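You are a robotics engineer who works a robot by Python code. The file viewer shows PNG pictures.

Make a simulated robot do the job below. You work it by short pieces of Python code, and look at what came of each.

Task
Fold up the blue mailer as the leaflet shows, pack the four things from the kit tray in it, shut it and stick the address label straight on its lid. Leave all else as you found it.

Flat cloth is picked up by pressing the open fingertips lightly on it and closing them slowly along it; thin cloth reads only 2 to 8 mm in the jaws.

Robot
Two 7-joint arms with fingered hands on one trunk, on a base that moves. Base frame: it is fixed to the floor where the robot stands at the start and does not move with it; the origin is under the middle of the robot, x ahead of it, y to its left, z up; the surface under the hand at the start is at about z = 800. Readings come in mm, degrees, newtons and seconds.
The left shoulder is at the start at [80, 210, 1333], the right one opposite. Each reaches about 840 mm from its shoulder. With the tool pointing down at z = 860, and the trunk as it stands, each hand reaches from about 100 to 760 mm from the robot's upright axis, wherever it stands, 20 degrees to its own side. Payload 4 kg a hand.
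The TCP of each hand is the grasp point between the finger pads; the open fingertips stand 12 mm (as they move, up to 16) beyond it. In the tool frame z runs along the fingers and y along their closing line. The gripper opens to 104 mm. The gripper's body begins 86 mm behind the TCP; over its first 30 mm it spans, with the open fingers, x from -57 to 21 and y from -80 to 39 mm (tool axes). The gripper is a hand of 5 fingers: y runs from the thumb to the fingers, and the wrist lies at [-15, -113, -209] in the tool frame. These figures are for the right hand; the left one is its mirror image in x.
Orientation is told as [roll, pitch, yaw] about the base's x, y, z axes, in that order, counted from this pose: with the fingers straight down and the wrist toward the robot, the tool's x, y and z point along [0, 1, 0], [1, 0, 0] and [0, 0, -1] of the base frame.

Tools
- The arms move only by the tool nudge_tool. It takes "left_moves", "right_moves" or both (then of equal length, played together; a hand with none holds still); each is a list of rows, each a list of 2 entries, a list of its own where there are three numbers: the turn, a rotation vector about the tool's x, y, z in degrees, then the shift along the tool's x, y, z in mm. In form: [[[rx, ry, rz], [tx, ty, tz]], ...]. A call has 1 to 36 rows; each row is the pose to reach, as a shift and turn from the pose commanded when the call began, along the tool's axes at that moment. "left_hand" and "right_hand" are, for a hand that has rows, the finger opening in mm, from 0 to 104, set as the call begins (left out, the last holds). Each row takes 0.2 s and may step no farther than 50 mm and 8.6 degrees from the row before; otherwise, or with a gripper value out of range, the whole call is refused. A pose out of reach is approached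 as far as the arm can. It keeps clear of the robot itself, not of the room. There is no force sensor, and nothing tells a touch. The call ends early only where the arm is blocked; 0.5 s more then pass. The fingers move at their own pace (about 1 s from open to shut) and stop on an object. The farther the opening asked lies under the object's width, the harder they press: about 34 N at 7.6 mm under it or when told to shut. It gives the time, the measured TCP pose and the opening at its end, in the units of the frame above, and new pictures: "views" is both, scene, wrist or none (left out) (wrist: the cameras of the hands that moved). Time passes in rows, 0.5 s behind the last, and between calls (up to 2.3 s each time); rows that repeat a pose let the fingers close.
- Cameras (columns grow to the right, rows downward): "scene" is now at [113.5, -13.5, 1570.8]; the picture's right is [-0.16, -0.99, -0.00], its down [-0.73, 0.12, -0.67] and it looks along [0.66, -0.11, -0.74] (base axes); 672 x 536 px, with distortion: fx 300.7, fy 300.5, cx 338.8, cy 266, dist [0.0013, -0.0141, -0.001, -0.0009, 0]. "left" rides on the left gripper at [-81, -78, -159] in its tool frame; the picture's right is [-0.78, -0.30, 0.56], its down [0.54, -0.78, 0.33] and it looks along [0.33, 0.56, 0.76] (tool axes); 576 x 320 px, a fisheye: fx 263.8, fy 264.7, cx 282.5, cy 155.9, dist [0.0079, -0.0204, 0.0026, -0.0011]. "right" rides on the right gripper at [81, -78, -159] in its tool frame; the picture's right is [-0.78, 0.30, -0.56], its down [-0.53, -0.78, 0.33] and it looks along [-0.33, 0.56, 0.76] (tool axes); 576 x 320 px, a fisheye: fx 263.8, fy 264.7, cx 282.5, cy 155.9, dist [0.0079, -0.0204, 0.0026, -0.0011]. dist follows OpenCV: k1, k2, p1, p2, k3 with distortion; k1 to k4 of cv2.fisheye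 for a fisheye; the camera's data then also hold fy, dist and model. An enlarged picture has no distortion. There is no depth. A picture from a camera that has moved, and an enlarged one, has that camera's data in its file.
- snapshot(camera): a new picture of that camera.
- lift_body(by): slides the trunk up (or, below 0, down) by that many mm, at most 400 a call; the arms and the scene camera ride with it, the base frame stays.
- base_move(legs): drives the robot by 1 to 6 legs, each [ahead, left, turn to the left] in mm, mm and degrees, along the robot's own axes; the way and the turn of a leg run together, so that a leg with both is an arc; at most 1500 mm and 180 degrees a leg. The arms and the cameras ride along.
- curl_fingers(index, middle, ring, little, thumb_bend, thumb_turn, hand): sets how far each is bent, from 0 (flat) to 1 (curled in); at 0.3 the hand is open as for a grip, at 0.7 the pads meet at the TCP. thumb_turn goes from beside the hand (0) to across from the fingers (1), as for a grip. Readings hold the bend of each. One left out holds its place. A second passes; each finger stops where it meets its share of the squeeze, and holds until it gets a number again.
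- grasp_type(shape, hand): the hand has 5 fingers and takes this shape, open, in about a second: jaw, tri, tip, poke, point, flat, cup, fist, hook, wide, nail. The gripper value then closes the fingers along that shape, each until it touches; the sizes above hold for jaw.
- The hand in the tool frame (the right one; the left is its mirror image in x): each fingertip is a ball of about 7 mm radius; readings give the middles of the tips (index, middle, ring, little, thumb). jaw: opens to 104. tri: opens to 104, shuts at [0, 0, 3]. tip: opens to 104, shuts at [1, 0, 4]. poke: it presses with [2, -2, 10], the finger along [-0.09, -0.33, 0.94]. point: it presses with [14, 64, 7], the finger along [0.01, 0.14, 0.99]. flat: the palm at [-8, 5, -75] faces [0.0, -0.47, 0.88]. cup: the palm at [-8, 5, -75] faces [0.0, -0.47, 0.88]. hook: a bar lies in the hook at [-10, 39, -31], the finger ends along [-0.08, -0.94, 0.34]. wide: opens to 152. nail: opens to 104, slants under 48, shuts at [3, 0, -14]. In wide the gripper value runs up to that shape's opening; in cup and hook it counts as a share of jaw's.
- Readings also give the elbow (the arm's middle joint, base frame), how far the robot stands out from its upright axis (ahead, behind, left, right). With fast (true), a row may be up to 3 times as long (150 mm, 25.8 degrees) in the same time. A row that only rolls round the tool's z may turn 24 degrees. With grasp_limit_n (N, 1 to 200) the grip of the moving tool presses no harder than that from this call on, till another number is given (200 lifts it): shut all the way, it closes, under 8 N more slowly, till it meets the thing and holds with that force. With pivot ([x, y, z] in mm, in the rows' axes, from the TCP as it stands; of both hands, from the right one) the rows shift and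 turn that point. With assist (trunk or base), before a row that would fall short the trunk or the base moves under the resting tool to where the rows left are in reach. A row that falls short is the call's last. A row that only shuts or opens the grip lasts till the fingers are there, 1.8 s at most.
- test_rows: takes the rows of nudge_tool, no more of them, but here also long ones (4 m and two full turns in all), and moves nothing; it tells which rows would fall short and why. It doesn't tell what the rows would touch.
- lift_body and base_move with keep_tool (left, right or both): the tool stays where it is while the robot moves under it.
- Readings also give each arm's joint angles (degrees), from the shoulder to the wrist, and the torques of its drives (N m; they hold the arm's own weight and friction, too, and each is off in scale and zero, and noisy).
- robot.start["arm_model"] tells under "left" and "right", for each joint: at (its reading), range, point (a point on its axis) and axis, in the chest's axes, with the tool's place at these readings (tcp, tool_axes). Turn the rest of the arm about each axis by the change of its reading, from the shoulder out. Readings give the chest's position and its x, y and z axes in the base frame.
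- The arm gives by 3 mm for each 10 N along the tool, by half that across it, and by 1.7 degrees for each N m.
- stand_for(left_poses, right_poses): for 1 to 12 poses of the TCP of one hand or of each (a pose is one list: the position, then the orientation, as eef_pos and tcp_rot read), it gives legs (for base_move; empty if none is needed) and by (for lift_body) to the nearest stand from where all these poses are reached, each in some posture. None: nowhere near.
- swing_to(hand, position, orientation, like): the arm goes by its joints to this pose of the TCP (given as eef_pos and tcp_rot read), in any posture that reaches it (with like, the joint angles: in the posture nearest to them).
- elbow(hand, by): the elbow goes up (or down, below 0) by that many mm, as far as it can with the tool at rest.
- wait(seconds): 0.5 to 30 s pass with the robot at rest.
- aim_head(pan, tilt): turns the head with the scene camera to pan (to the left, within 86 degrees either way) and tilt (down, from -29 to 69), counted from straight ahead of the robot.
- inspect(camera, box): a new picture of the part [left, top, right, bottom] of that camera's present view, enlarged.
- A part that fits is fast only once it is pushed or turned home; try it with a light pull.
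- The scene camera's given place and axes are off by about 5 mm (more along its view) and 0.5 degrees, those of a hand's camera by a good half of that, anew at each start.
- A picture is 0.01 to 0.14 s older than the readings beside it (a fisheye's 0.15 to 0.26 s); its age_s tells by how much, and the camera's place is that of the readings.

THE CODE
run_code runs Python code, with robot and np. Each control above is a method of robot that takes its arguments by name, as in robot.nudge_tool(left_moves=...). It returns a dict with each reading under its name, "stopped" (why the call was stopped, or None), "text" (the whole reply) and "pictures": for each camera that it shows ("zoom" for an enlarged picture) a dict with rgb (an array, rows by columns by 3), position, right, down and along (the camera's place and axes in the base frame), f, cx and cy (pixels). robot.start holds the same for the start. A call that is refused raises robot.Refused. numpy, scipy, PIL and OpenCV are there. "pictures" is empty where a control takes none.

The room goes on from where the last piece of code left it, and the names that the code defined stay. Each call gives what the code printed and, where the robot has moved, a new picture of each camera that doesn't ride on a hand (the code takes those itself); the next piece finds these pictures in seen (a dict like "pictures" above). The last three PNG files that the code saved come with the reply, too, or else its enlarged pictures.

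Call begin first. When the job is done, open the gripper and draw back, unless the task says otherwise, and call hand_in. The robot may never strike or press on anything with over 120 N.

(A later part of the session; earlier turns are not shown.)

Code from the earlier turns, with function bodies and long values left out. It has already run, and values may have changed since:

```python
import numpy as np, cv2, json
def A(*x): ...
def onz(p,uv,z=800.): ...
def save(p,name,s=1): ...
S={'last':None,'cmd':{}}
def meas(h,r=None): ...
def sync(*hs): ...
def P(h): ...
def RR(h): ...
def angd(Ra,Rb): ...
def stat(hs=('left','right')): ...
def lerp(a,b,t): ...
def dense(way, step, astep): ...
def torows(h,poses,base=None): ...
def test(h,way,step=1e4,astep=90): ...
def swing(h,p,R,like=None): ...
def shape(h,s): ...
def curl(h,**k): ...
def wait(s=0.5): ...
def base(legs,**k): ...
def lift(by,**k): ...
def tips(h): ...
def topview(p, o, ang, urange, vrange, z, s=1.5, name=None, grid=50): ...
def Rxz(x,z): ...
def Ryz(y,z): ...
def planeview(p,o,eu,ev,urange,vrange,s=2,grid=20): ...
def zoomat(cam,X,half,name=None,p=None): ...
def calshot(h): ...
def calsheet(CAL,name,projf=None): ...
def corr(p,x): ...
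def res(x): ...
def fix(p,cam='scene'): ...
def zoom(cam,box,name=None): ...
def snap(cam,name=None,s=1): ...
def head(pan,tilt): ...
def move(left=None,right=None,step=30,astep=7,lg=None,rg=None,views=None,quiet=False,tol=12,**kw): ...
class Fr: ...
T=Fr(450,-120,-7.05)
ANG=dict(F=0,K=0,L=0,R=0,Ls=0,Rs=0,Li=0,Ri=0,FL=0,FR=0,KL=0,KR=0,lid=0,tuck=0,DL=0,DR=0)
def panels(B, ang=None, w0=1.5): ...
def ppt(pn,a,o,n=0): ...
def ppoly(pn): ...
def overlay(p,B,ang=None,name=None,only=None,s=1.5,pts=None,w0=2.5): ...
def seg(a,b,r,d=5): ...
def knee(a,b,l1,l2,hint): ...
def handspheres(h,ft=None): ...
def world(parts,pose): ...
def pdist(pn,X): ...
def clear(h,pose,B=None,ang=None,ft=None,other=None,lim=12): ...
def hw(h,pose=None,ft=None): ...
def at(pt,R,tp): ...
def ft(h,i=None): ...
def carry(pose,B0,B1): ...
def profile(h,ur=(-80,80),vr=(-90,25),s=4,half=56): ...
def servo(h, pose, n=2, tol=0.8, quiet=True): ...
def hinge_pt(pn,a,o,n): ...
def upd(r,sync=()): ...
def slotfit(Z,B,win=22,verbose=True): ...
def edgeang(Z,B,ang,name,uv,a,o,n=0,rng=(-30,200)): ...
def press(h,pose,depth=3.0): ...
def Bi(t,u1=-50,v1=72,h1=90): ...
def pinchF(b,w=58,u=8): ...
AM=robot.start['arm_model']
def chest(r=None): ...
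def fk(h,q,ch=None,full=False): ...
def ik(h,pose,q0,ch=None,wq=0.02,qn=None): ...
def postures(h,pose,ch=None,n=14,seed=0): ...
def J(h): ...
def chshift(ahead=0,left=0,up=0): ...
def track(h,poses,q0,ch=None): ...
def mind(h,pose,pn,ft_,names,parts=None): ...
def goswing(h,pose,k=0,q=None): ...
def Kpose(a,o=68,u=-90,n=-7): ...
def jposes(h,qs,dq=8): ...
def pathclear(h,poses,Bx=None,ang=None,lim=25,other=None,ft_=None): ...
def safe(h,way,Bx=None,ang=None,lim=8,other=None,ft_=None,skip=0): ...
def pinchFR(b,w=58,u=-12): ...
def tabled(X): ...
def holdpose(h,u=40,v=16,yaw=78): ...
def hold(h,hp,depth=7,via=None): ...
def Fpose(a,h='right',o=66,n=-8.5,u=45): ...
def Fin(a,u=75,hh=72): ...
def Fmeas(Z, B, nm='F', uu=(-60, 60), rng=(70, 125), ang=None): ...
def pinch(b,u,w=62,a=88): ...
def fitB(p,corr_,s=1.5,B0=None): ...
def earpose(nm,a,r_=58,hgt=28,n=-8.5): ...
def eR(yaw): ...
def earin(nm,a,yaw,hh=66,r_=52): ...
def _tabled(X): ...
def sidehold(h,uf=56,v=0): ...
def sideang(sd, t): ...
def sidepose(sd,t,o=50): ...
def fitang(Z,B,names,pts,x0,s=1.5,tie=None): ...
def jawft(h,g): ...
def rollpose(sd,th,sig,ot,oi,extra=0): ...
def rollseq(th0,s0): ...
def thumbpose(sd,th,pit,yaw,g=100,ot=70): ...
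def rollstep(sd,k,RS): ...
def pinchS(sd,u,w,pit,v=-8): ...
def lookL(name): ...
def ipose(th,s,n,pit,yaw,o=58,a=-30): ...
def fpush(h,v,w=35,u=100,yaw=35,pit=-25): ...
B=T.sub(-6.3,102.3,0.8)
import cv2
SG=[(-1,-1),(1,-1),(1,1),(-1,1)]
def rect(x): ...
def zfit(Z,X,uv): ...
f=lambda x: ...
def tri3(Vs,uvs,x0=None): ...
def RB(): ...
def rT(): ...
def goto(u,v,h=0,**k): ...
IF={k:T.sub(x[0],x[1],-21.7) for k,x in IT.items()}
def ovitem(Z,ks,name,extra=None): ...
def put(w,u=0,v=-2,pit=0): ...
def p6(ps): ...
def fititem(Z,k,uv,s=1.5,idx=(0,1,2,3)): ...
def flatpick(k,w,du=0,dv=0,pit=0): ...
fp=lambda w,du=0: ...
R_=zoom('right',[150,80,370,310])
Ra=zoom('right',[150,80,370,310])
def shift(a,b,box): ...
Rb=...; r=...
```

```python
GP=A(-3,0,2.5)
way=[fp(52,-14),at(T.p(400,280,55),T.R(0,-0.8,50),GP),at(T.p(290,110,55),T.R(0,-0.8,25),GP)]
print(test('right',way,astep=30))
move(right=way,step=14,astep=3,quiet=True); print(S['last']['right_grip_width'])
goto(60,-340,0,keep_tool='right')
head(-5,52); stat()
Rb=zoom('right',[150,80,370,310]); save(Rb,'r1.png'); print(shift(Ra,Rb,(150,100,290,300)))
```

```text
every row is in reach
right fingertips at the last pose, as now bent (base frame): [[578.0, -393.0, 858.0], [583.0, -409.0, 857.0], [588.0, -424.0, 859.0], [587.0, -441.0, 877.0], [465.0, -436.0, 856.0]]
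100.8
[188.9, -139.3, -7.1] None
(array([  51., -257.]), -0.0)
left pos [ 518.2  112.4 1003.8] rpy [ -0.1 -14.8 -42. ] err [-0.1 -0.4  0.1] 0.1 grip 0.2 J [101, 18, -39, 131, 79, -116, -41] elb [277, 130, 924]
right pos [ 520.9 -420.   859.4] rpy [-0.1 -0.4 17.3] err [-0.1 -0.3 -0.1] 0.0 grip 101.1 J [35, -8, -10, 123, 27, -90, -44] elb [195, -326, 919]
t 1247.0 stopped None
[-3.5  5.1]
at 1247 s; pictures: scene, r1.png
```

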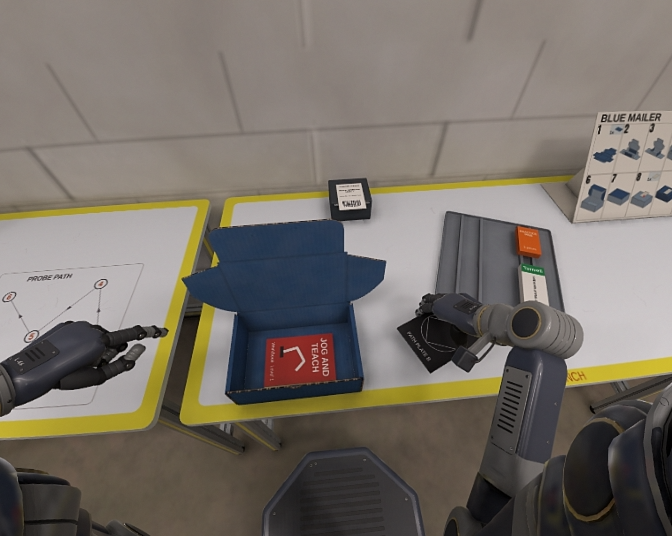

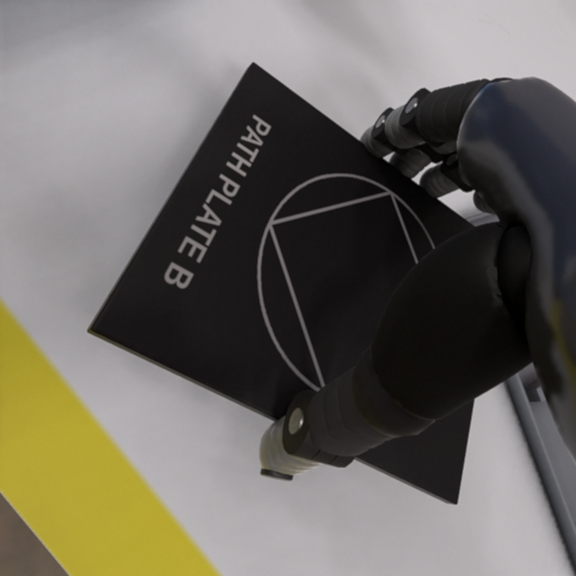

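```python
put=lambda w,u=0,v=0,pit=-0.5: at(B.p(u,v,w),B.R(0,pit,0),GP)
way=[at(T.p(250,95,112),T.R(0,-0.8,8),GP),put(112,100,-10),put(110,3,-3)]
t=test('right',way+[put(15,3,0)],astep=30); print(t)
print([clear('right',w,B,ANG,lim=12) for w in way+[put(15,3,0)]])
if 'every row' not in t:
    goto(10,-340,0,keep_tool='right'); t=test('right',way+[put(15,3,0)],astep=30); print(t)
if 'every row' in t:
    move(right=way,step=14,astep=3,quiet=True); servo('right',way[-1],n=1); print(S['last']['right_grip_width'],B.inv(tips('right')))
    Z=zoomat('scene',B.p(0,0,50),115,'z1.png');overlay(Z,B,ANG,'z1.png',only=['F','K'])
    Rb=zoom('right',[150,80,370,310]); save(Rb,'r1.png'); print(shift(Ra,Rb,(150,100,290,300)))
```

```text
every row is in reach
right fingertips at the last pose, as now bent (base frame): [[612.0, -126.0, 817.0], [611.0, -143.0, 815.0], [609.0, -160.0, 818.0], [602.0, -175.0, 836.0], [492.0, -119.0, 816.0]]
['', '', '', 'thumb/base:5 middle/base:5 index/base:6 middle/K:7 little/K:7 ring/base:8 thumb/table:8']
101.7 [[ -7.3  57.2 110.9]
 [  9.3  57.6 109.7]
 [ 25.2  57.4 112.7]
 [ 41.8  52.1 130.2]
 [ -0.9 -63.6 110.9]]
[-5.1  5.5]
at 1253 s; pictures: scene, z1.png, r1.png
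```

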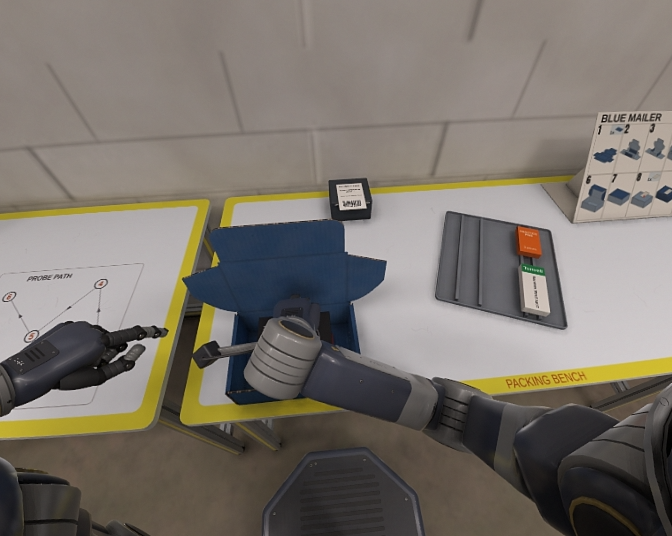

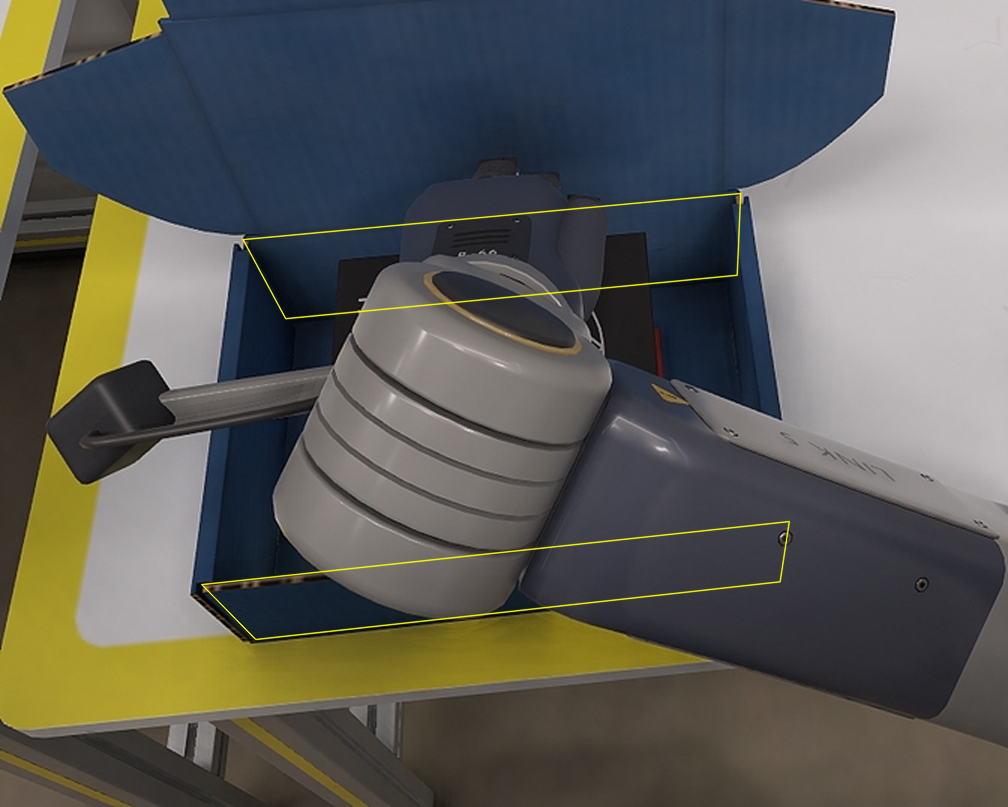

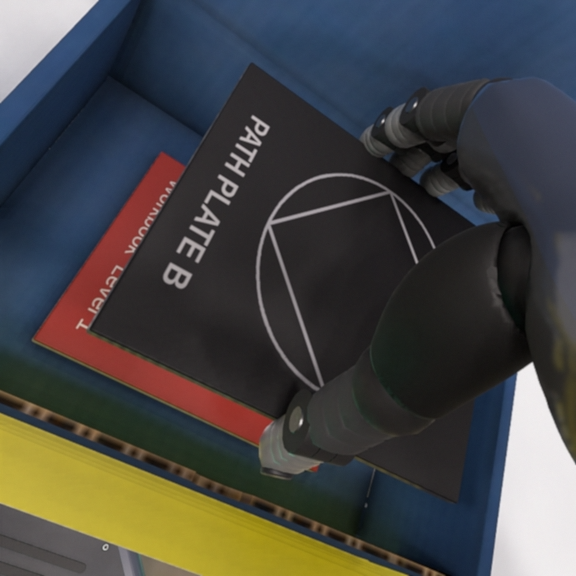

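```python
move(right=[put(28,3,-1.5)],step=12,quiet=True); servo('right',put(28,3,-1.5),n=1)
move(right=[put(13,3,-1.5)],step=5,quiet=True); print(B.inv(tips('right')))
move(right=[None]*3,rg=116,quiet=True); r=wait(0.5); print(r['right_grip_width'],B.inv(tips('right')))
R_=snap('right'); save(R_,'r.png')
move(right=[put(30,3,-1.5),put(130,3,-3)],step=14,quiet=True)
cp=at(RB().p(260,330,170),RB().R(0,0,35),GP)
move(right=[put(140,60,-25),cp],step=25,quiet=True)
Z=zoomat('scene',B.p(0,0,50),125,'z1.png');overlay(Z,B,ANG,'z1.png',only=['F','K'])
```

```text
[[ -4.7  54.1  16.4]
 [ 12.5  55.3  14.4]
 [ 28.8  55.1  18.1]
 [ 44.4  49.8  36.1]
 [  1.  -66.5  16.1]]
117.0 [[ -4.6  57.1  17.3]
 [ 12.7  57.7  16. ]
 [ 30.3  58.6  18.2]
 [ 44.8  54.6  37.6]
 [  0.5 -71.1  18.7]]
at 1265 s; pictures: scene, r.png, z1.png
```

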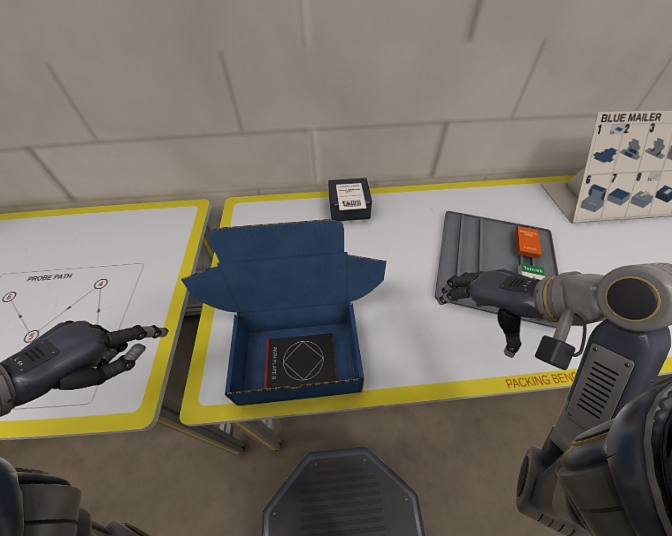

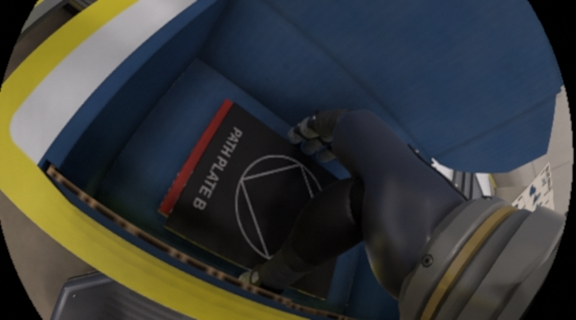

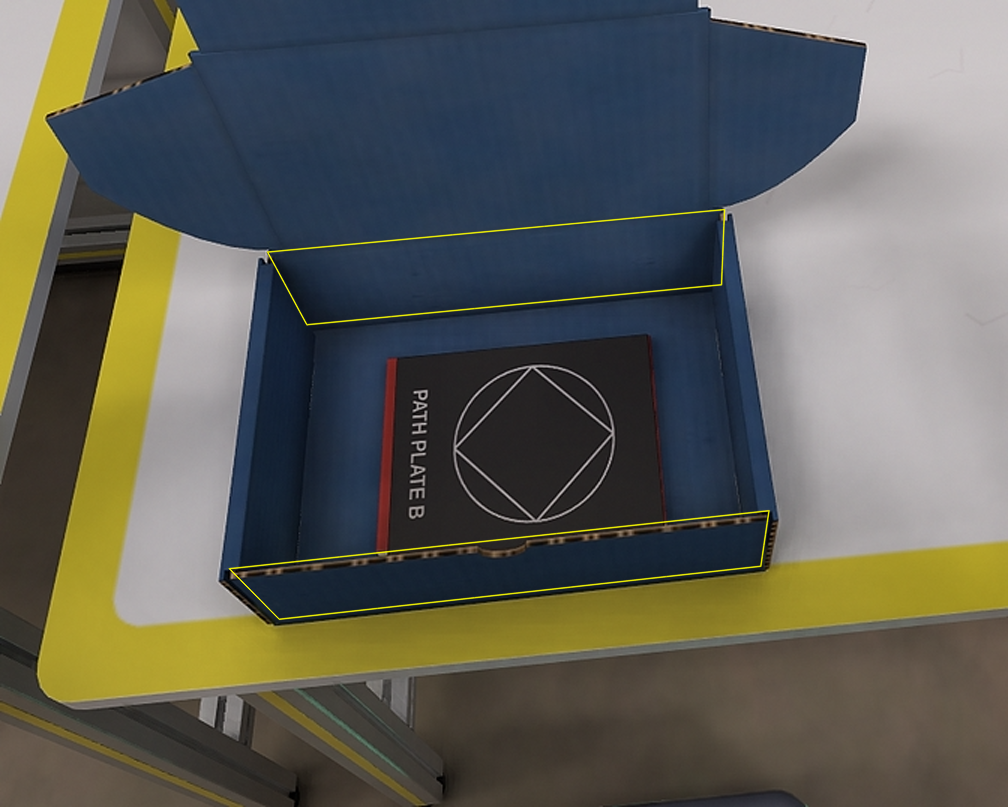

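```python
print(B.inv(onz(Z,(np.array([[397,357],[648,335]])+.5)/1.5-.5,815.5)))
print(jawft('right',55),jawft('right',72))
shape('right','jaw'); move(right=[None],rg=75,quiet=True)
goto(400,-320)
head(-12,52)
GC=A(-3,0,6)
def cpick(k,w,du=0,dv=0): return at(IF[k].p(du,dv,w),IF[k].R(0,0,90),GC)
t=test('right',[cpick('marker',120),cpick('marker',24)],astep=30); print(t)
move(right=[cpick('marker',120),cpick('marker',62)],step=25,quiet=True); servo('right',cpick('marker',62))
print(IF['marker'].inv(tips('right')),ft('right'))
Z=zoomat('scene',IF['marker'].p(0,30,30),70); ovitem(Z,['marker','pins'],'z1.png',tips('right'))
R_=snap('right'); ovitem(R_,['marker','pins'],'r.png',tips('right'))
```

```text
[[-65.2  47.9  15.5]
 [ 75.   46.2  15.5]]
[[  6.   34.5   3.5]
 [-11.   34.5   4. ]
 [-27.5  35.5   0. ]
 [-42.5  34.9 -15.7]
 [  0.  -35.5   2.5]] [[  6.   43.    3.3]
 [-11.   43.    4. ]
 [-27.7  44.    0. ]
 [-42.7  42.5 -16.8]
 [  0.  -44.    2.3]]
[83.9, -482.0, -7.6] None
(array([ 404., -319.]), -0.5)
every row is in reach
right fingertips at the last pose, as now bent (base frame): [[609.0, -667.0, 826.0], [624.0, -674.0, 826.0], [638.0, -682.0, 830.0], [652.0, -689.0, 844.0], [571.0, -749.0, 827.0]]
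[[-41.9  -9.8  62.2]
 [-42.8   6.9  61.8]
 [-42.9  23.8  65.2]
 [-44.3  40.2  79.8]
 [ 48.5  -3.4  63.3]] [[  6.2  44.2   4. ]
 [-10.5  45.1   4.3]
 [-27.4  45.2   0.9]
 [-43.8  46.6 -13.7]
 [ -0.3 -46.2   3.2]]
at 1276 s; pictures: scene, z1.png, r.png
```

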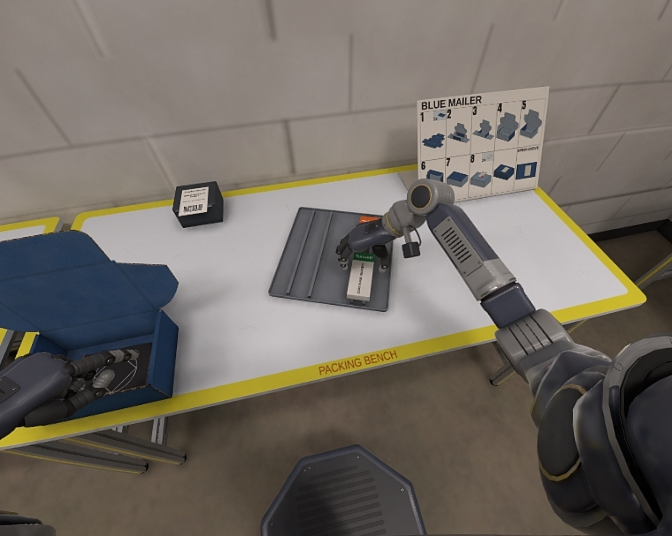

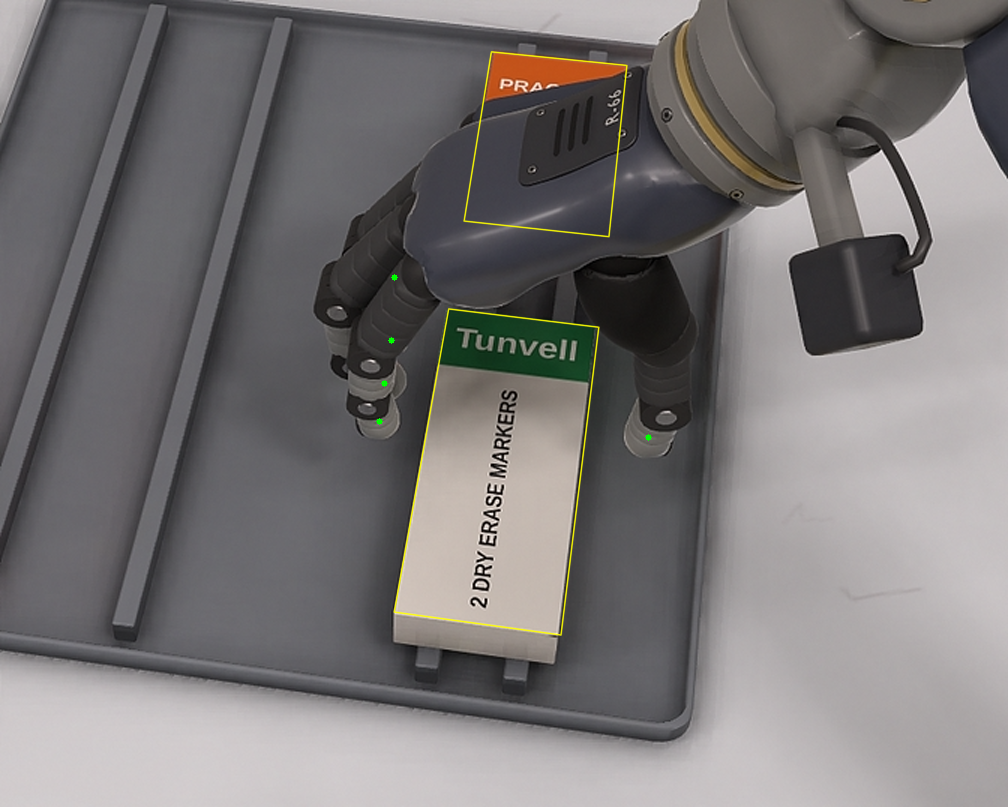

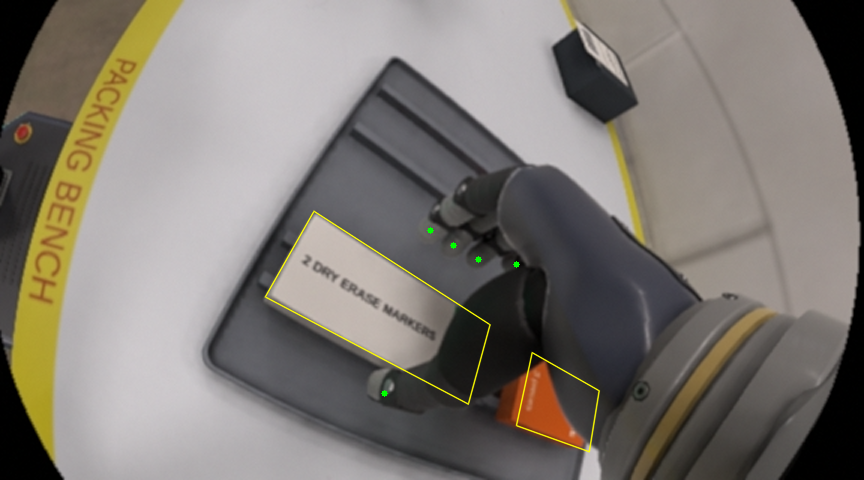

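```python
GC=A(-3,0,3.5)
move(right=[cpick('marker',24,-0.5)],step=8,quiet=True); servo('right',cpick('marker',24,-0.5),n=1)
print(IF['marker'].inv(tips('right')))
move(right=[None]*5,rg=42,grasp_limit_n=12,quiet=True); r=wait(0.5)
print(r['right_grip_width'],IF['marker'].inv(tips('right')))
Ra=snap('right'); save(Ra,'r0.png')
move(right=[cpick('marker',32),cpick('marker',65)],step=6,quiet=True); r=wait(0.5)
print(r['right_grip_width'],IF['marker'].inv(tips('right')))
Rb=snap('right'); save(Rb,'r1.png')
```

```text
[[-43.8  -8.5  23.3]
 [-44.7   8.2  23. ]
 [-44.8  25.1  26.4]
 [-46.2  41.5  40.9]
 [ 46.6  -2.1  24.3]]
49.5 [[-31.9  -8.2  24.1]
 [-31.4   8.2  23.9]
 [-31.2  25.7  27.9]
 [-28.3  39.   39.5]
 [ 32.9  -3.6  24.4]]
49.2 [[-31.6 -11.4  64.4]
 [-31.6   5.4  64.8]
 [-31.6  21.3  69.1]
 [-28.6  36.1  80.4]
 [ 32.7  -6.   65.2]]
at 1282 s; pictures: scene, r0.png, r1.png
```

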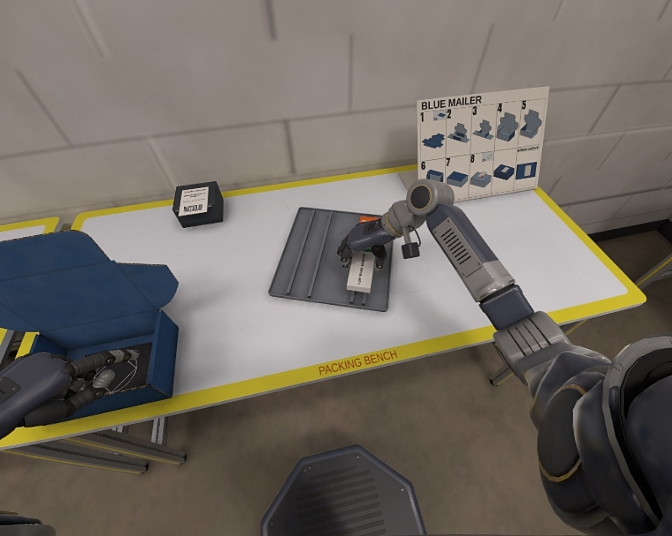

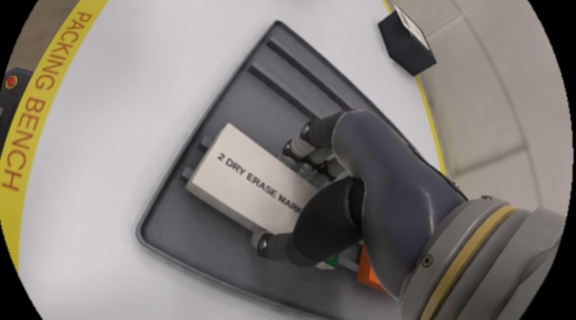

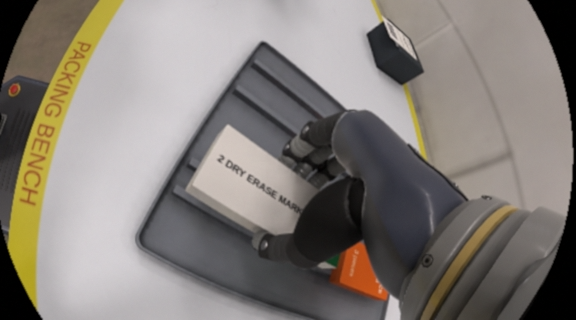

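```python
way=[at(T.p(450,170,70),T.R(0,0,72),GC),at(T.p(300,90,120),T.R(0,0,80),GC)]
print(test('right',way,astep=30))
move(right=way,step=20,astep=4,quiet=True)
goto(60,-350,0,keep_tool='right'); head(-5,52)
putc=lambda w,u=0,v=0: at(B.p(u,v,w),B.R(0,0,90),GC)
way=[putc(120,150,-8),putc(118,47,0)]
t=test('right',way+[putc(26,47,2)],astep=30); print(t)
print([clear('right',w,B,ANG,lim=12) for w in way+[putc(60,47,2),putc(26,47,2)]])
if 'every row' in t:
    move(right=way,step=18,astep=4,quiet=True); servo('right',way[-1],n=1); print(S['last']['right_grip_width'],B.inv(tips('right')))
    Z=zoomat('scene',B.p(0,0,60),115,'z1.png');overlay(Z,B,ANG,'z1.png',only=['F','K'],pts=np.array([B.p(47+a*27.5,b*67.5,128) for a,b in SG]))
    Rb=snap('right'); save(Rb,'r1.png')
```

```text
every row is in reach
right fingertips at the last pose, as now bent (base frame): [[501.0, -394.0, 921.0], [518.0, -399.0, 921.0], [533.0, -404.0, 925.0], [546.0, -411.0, 937.0], [488.0, -457.0, 922.0]]
[91.3, -131.0, -6.9] None
(array([  55., -355.]), 0.1)
every row is in reach
right fingertips at the last pose, as now bent (base frame): [[543.0, -139.0, 826.0], [559.0, -141.0, 826.0], [577.0, -144.0, 830.0], [591.0, -147.0, 842.0], [542.0, -203.0, 827.0]]
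['', '', '', '']
48.7 [[ 15.2  -6.9 117.8]
 [ 15.2   8.3 117.7]
 [ 16.7  24.8 122.4]
 [ 19.1  39.2 133.5]
 [ 80.4  -2.8 119.4]]
at 1299 s; pictures: scene, z1.png, r1.png
```

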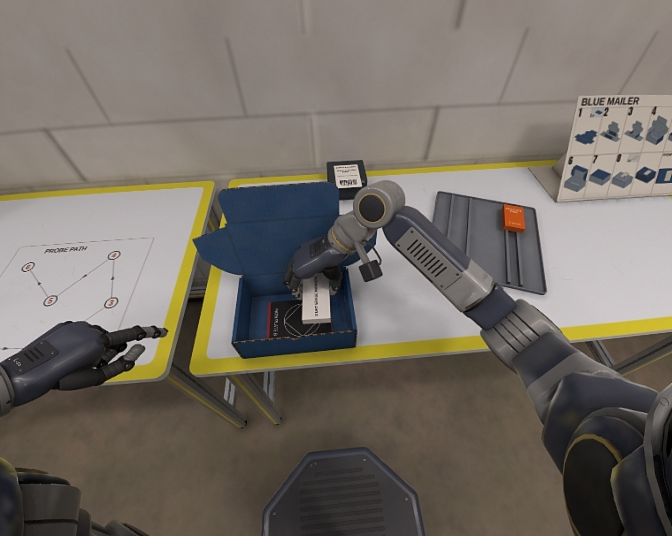

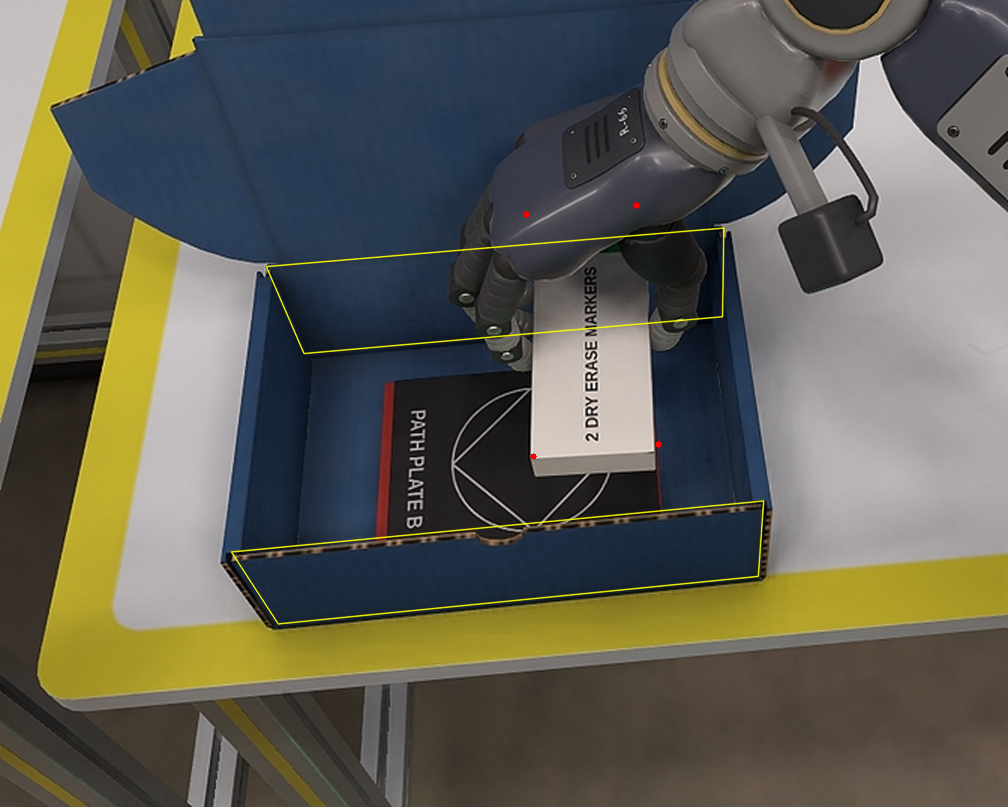

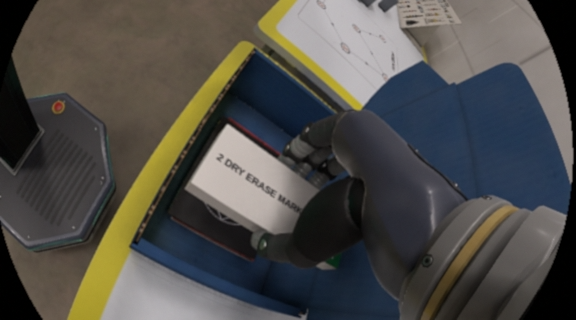

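```python
putc=lambda w,u=0,v=0,yaw=90: at(B.p(u,v,w),B.R(0,0,yaw),GC)
move(right=[putc(100,47,2.5,92),putc(40,47,2.5,92)],step=10,quiet=True); servo('right',putc(40,47,2.5,92),n=1)
move(right=[putc(24.5,47,2.5,92)],step=5,quiet=True); print(B.inv(tips('right')))
move(right=[None]*3,rg=68,quiet=True); r=wait(0.5); print(r['right_grip_width'],B.inv(tips('right')))
move(right=[putc(50,47,0,92),putc(125,47,-5,90)],step=14,quiet=True)
cp=at(RB().p(260,380,170),RB().R(0,0,60),GC)
move(right=[cp],step=25,quiet=True)
Z=zoomat('scene',B.p(0,0,50),115,'z1.png');overlay(Z,B,ANG,'z1.png',only=['F','K'],pts=np.array([B.p(47+a*27.5,2.5+b*67.5,35) for a,b in SG]))
```

```text
[[14.1 -6.5 25.6]
 [13.7  9.9 25.7]
 [14.6 26.3 30.5]
 [16.7 40.8 41.7]
 [78.4  1.4 26.7]]
67.8 [[ 7.2 -7.4 23.3]
 [ 5.  10.1 24.1]
 [ 6.1 26.2 28.4]
 [ 2.6 41.2 40.6]
 [89.9  1.5 24.3]]
at 1310 s; pictures: scene, z1.png
```

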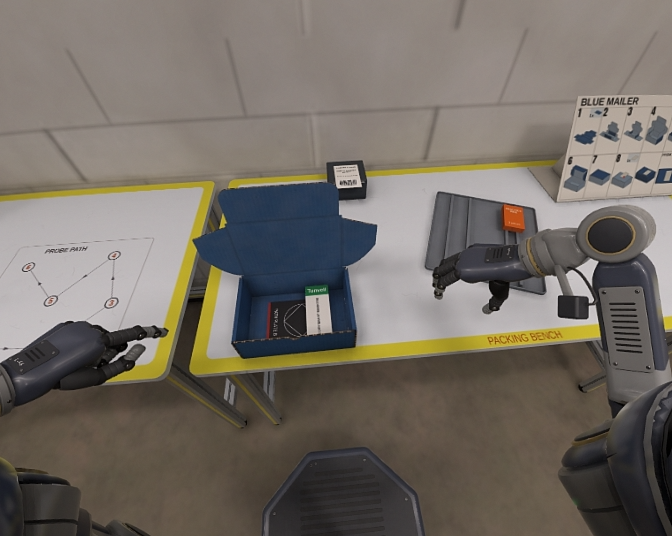

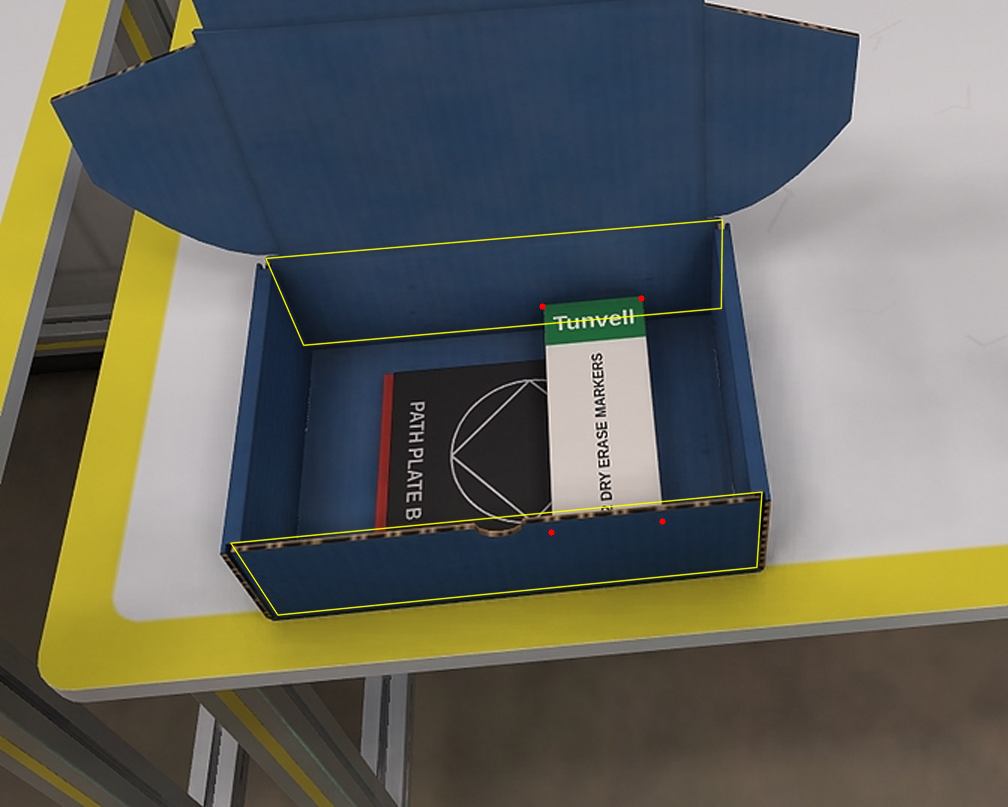

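```python
goto(540,-285)
head(-5,50)
t=test('right',[cpick('pins',120),cpick('pins',22)],astep=30); print(t)
if 'every row' in t:
    move(right=[cpick('pins',120),cpick('pins',58)],step=25,rg=75,quiet=True); servo('right',cpick('pins',58))
    print(IF['pins'].inv(tips('right'))); stat()
    Z=zoomat('scene',IF['pins'].p(0,0,30),60); ovitem(Z,['pins'],'z1.png',tips('right'))
```

```text
[98.6, -629.4, -7.6] None
(array([ 549., -286.]), -0.5)
every row is in reach
right fingertips at the last pose, as now bent (base frame): [[751.0, -747.0, 822.0], [766.0, -755.0, 822.0], [780.0, -763.0, 826.0], [795.0, -769.0, 839.0], [716.0, -823.0, 824.0]]
[[-45.6  -9.1  56.6]
 [-47.3   7.9  57.8]
 [-46.6  24.6  61.7]
 [-47.7  40.   75.8]
 [ 44.3  -2.1  58.7]]
left pos [ 431.5 -375.6 1001.6] rpy [ -0.2 -15.  -42.5] err [ 0.   3.6 -2. ] 0.3 grip 0.2 J [101, 18, -39, 131, 79, -116, -41] elb [192, -356, 926]
right pos [ 737.  -786.4  861.6] rpy [ 0.  -0.1 61.7] err [0. 0. 0.] 0.0 grip 72.9 J [11, 64, -52, 34, 77, -67, -62] elb [395, -948, 1074]
t 1319.1 stopped None
at 1319 s; pictures: scene, z1.png
```

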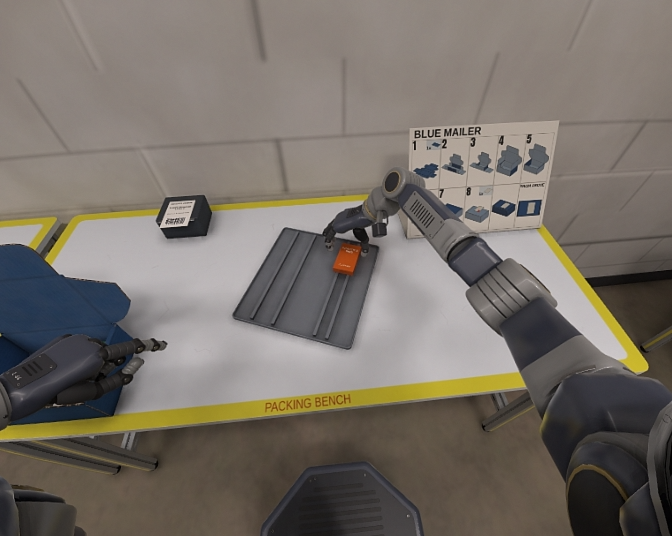

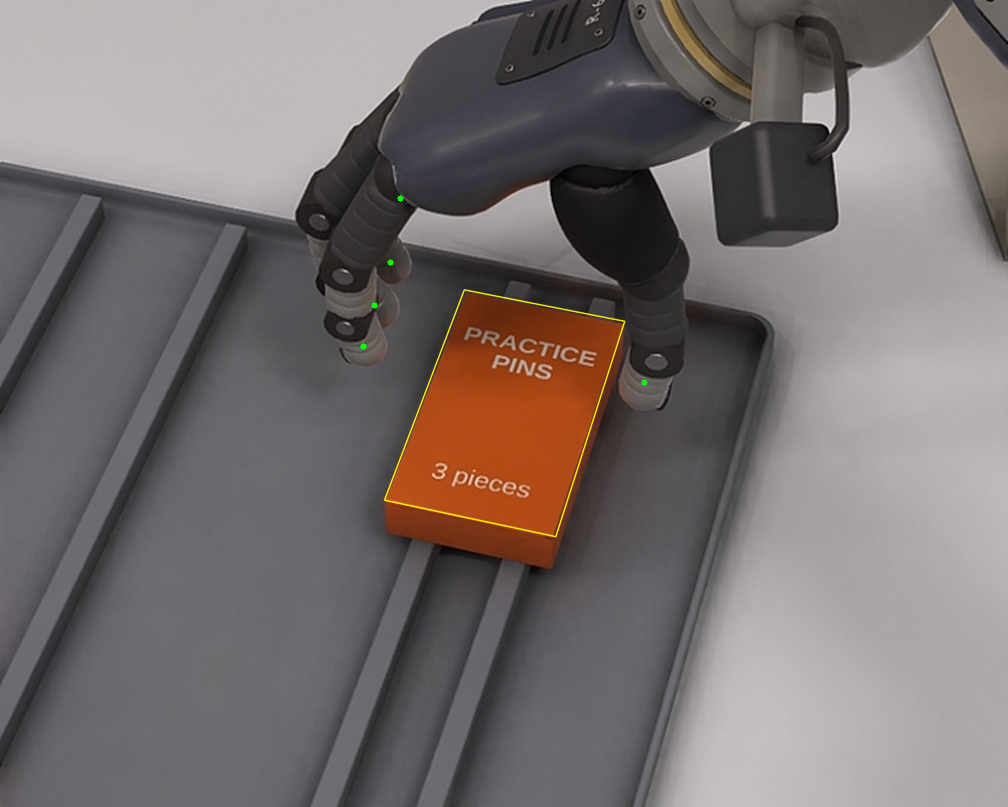

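```python
move(right=[cpick('pins',22,0.5)],step=8,quiet=True); servo('right',cpick('pins',22,0.5),n=1)
print(IF['pins'].inv(tips('right')))
move(right=[None]*5,rg=42,grasp_limit_n=14,quiet=True); r=wait(0.5)
print(r['right_grip_width'],IF['pins'].inv(tips('right')))
Ra=snap('right'); save(Ra,'r0.png')
move(right=[cpick('pins',30),cpick('pins',62)],step=6,quiet=True); r=wait(0.5)
print(r['right_grip_width'],IF['pins'].inv(tips('right')))
Rb=snap('right'); save(Rb,'r1.png')
```

```text
[[-42.4  -9.1  21. ]
 [-43.8   7.9  22.2]
 [-43.   24.6  26.1]
 [-43.9  40.   40.2]
 [ 47.7  -3.   23.3]]
48.2 [[-29.5  -9.5  22.4]
 [-30.1   7.9  21.3]
 [-30.9  24.9  25.7]
 [-27.4  39.2  39. ]
 [ 34.4  -4.2  23.5]]
48.2 [[-31.4  -8.6  59. ]
 [-32.1   8.7  57.9]
 [-31.6  25.   62.5]
 [-29.7  40.1  75.6]
 [ 33.3  -1.6  60.2]]
at 1326 s; pictures: scene, r0.png, r1.png
```

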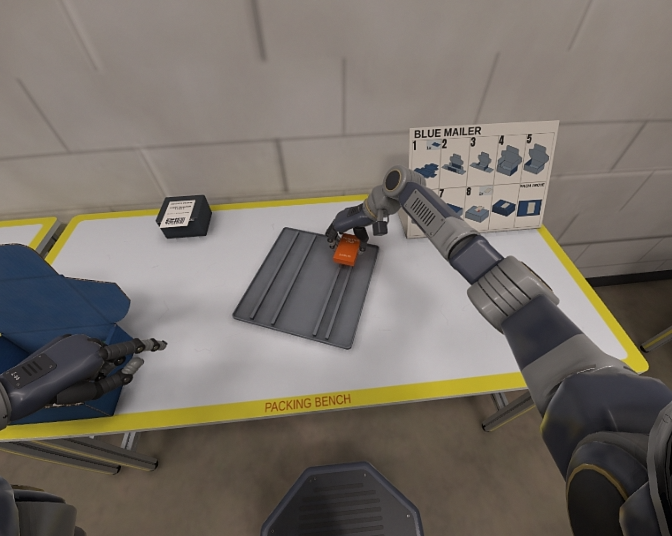

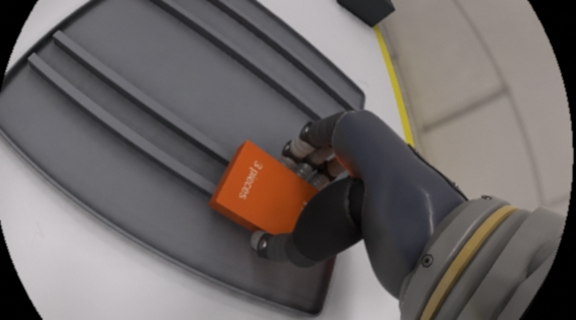

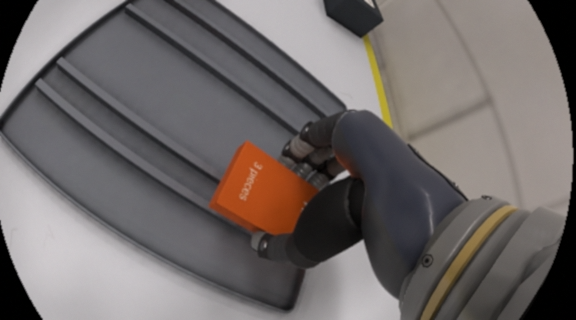

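```python
way=[at(T.p(600,180,70),T.R(0,0,72),GC),at(T.p(600,100,120),T.R(0,0,80),GC)]
move(right=way,step=20,astep=4,quiet=True)
goto(230,-345)
move(right=[at(T.p(250,95,120),T.R(0,0,85),GC)],step=20,astep=4,quiet=True)
goto(0,-350,0,keep_tool='right'); head(-3,52)
way=[putc(120,150,-8),putc(118,-36,-3,91)]
t=test('right',way+[putc(24,-36,-3,91)],astep=30); print(t)
print([clear('right',w,B,ANG,lim=12) for w in way+[putc(60,-36,-3,91),putc(23,-36,-3,91)]])
if 'every row' in t:
    move(right=way,step=18,astep=4,quiet=True); servo('right',way[-1],n=1); print(S['last']['right_grip_width'],B.inv(tips('right')))
    Z=zoomat('scene',B.p(0,0,60),115,'z1.png');overlay(Z,B,ANG,'z1.png',only=['F','K'],pts=np.array([B.p(-36+a*27.5,-3+b*47.5,127) for a,b in SG]))
```

```text
[79.4, -311.1, -7.9] None
(array([ 235., -344.]), -0.9)
[107.7, -72.9, -8.1] None
(array([  -5., -345.]), -1.0)
every row is in reach
right fingertips at the last pose, as now bent (base frame): [[548.0, -57.0, 825.0], [564.0, -59.0, 825.0], [580.0, -60.0, 829.0], [596.0, -65.0, 842.0], [548.0, -123.0, 825.0]]
['', '', '', 'middle/base:12']
47.7 [[-67.2 -13.7 117.2]
 [-66.7   3.4 116.6]
 [-67.3  19.2 121.9]
 [-64.5  34.8 134.2]
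 [ -1.3  -6.3 118.7]]
at 1344 s; pictures: scene, z1.png
```

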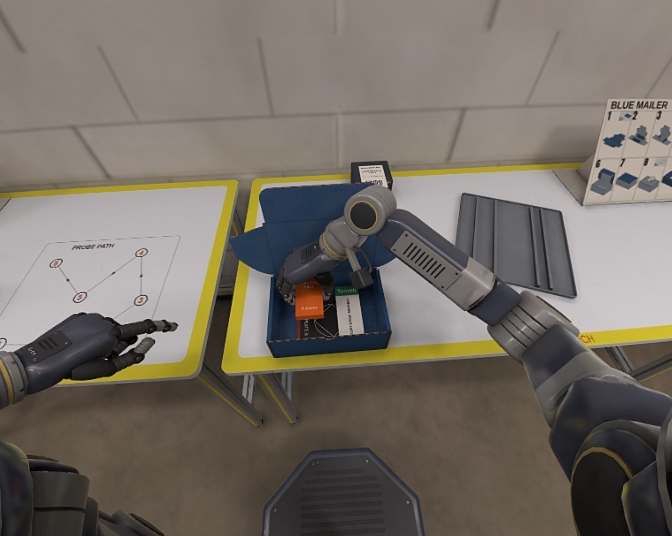

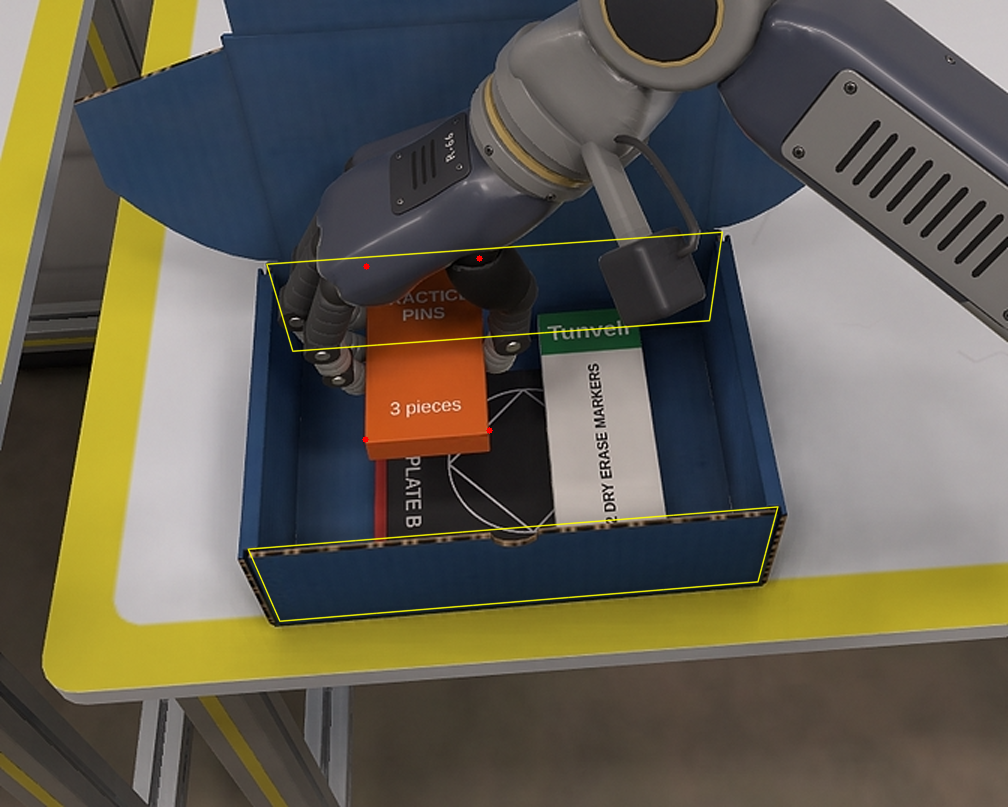

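```python
move(right=[putc(40,-35,-3,91)],step=10,quiet=True); servo('right',putc(40,-35,-3,91),n=1)
move(right=[putc(22.5,-35,-3,91)],step=5,quiet=True); print(B.inv(tips('right')))
move(right=[None]*3,rg=65,quiet=True); r=wait(0.5); print(r['right_grip_width'],B.inv(tips('right')))
move(right=[putc(50,-35,-3,91),putc(125,-35,-8,90)],step=14,quiet=True)
cp=at(RB().p(300,330,190),RB().R(0,-10,50),GC)
move(right=[putc(135,100,-30,80),cp],step=25,quiet=True)
Z=zoomat('scene',B.p(0,0,120),150,'z0.png');overlay(Z,B,ANG,'z1.png')
```

```text
[[-65.3 -10.7  24.7]
 [-66.3   6.9  24.6]
 [-65.7  23.1  30. ]
 [-64.   38.2  42.5]
 [ -0.8  -2.9  26.7]]
64.7 [[-73.3 -10.7  24.4]
 [-73.4   7.2  23.1]
 [-74.9  23.5  28.4]
 [-77.3  38.9  40.7]
 [  9.1  -4.   25.6]]
at 1357 s; pictures: scene, z0.png, z1.png
```

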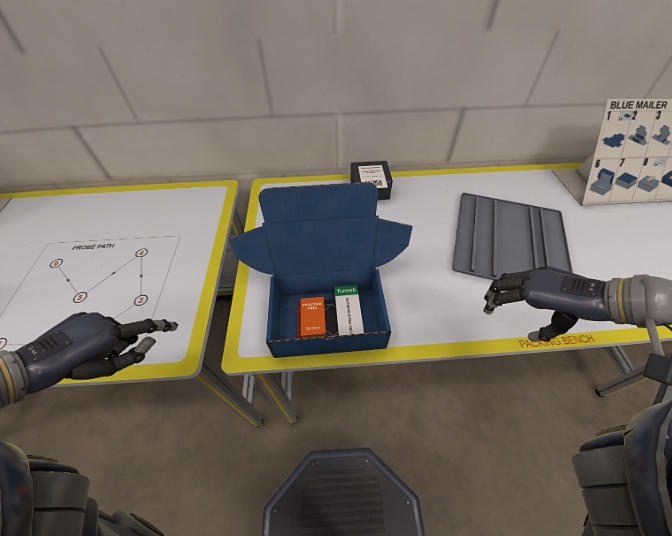

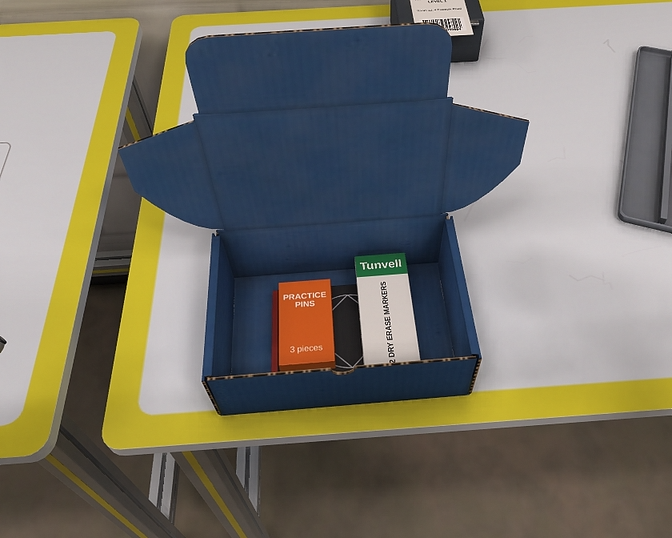

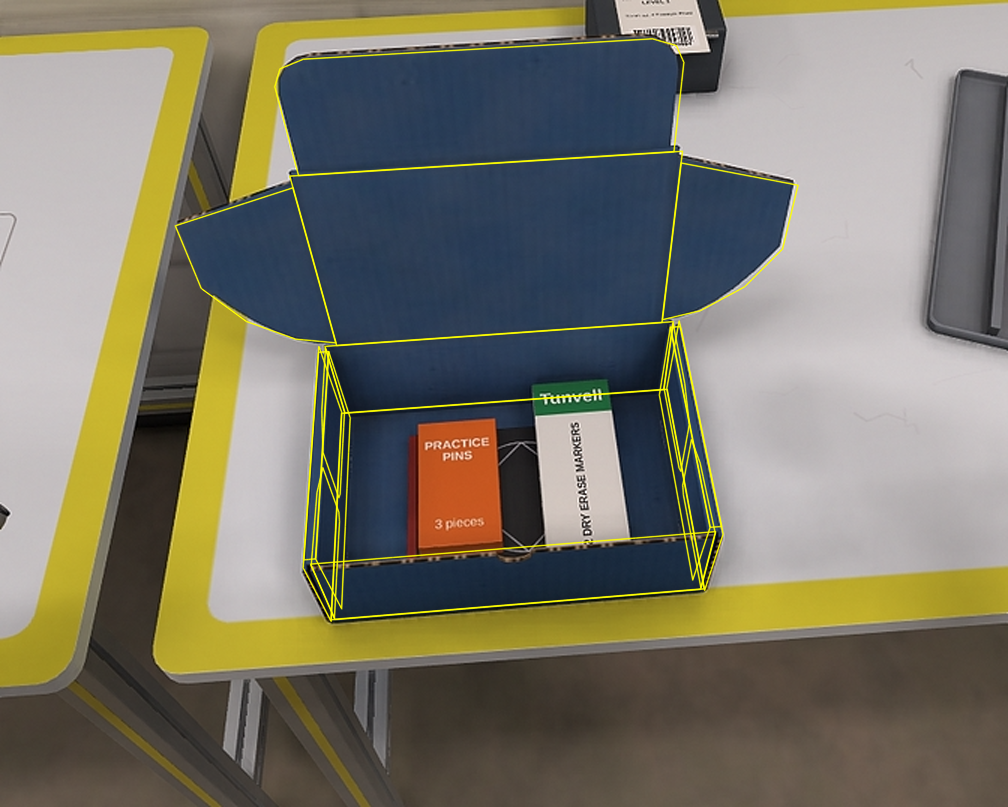

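```python
s=open('lib4.py').read(); print(s[:s.index('def ppt')])
pn=panels(B,ANG)
for k in ('K','lid','tuck','DL','DR'):
    q=pn[k]; print(k,B.inv(q[0]),[np.round(B.inv(q[0]+x)-B.inv(q[0]),2) for x in q[1:4]],q[4])
print(AM['right']['range'])
shape('right','tri')
for g in (40,0):
    move(right=[None]*4,rg=g,grasp_limit_n=25,quiet=True); r=wait(0.5); print(g,r['right_grip_width'],r['right_fingertips'])
print(ft('left'))
```

```text
K [ 0.  80.   1.5] [array([1., 0., 0.]), array([0., 0., 1.]), array([-0., -1.,  0.])] [(-121, 0), (121, 0), (121, 83.0), (-121, 83.0)]
lid [ 0.  81.4 84.5] [array([1., 0., 0.]), array([0., 0., 1.]), array([ 0., -1.,  0.])] [(-113, 0), (113, 0), (113, 156), (-113, 156)]
tuck [ -0.   86.9 240.4] [array([ 1., -0.,  0.]), array([0., 0., 1.]), array([ 0., -1.,  0.])] [(-108, 0), (108, 0), (108, 62), (103, 73), (90, 78), (-90, 78), (-103, 73), (-108, 62)]
DL [-113.    81.4   84.5] [array([0., 0., 1.]), array([-1.,  0.,  0.]), array([ 0., -1.,  0.])] [(3, 0), (147, 0), (123, 74), (67, 74), (32, 54), (10, 26)]
DR [113.   81.4  84.5] [array([0., 0., 1.]), array([1., 0., 0.]), array([ 0., -1.,  0.])] [(3, 0), (147, 0), (123, 74), (67, 74), (32, 54), (10, 26)]
[[-107.0, 107.0], [-66.0, 124.0], [-147.0, 147.0], [2.0, 147.0], [-164.0, 164.0], [-115.0, 115.0], [-172.0, 172.0]]
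40 39.2 [[8.1, 26.8, 4.1], [-9.2, 26.9, 4.2], [-24.6, -6.9, -54.5], [-36.4, -8.7, -62.3], [0.1, -27.9, 3.1]]
0 0.0 [[8.9, 1.2, 3.6], [-9.6, -2.3, 0.8], [-24.8, -6.1, -65.0], [-36.7, -5.9, -70.7], [1.0, -0.2, -0.4]]
[[-14.9  61.3  -0.1]
 [ 10.5  -7.4 -57.8]
 [ 26.3  -8.8 -63.3]
 [ 37.4  -9.  -66.7]
 [-18.1  31.  -26.9]]
at 1363 s; pictures: scene
```

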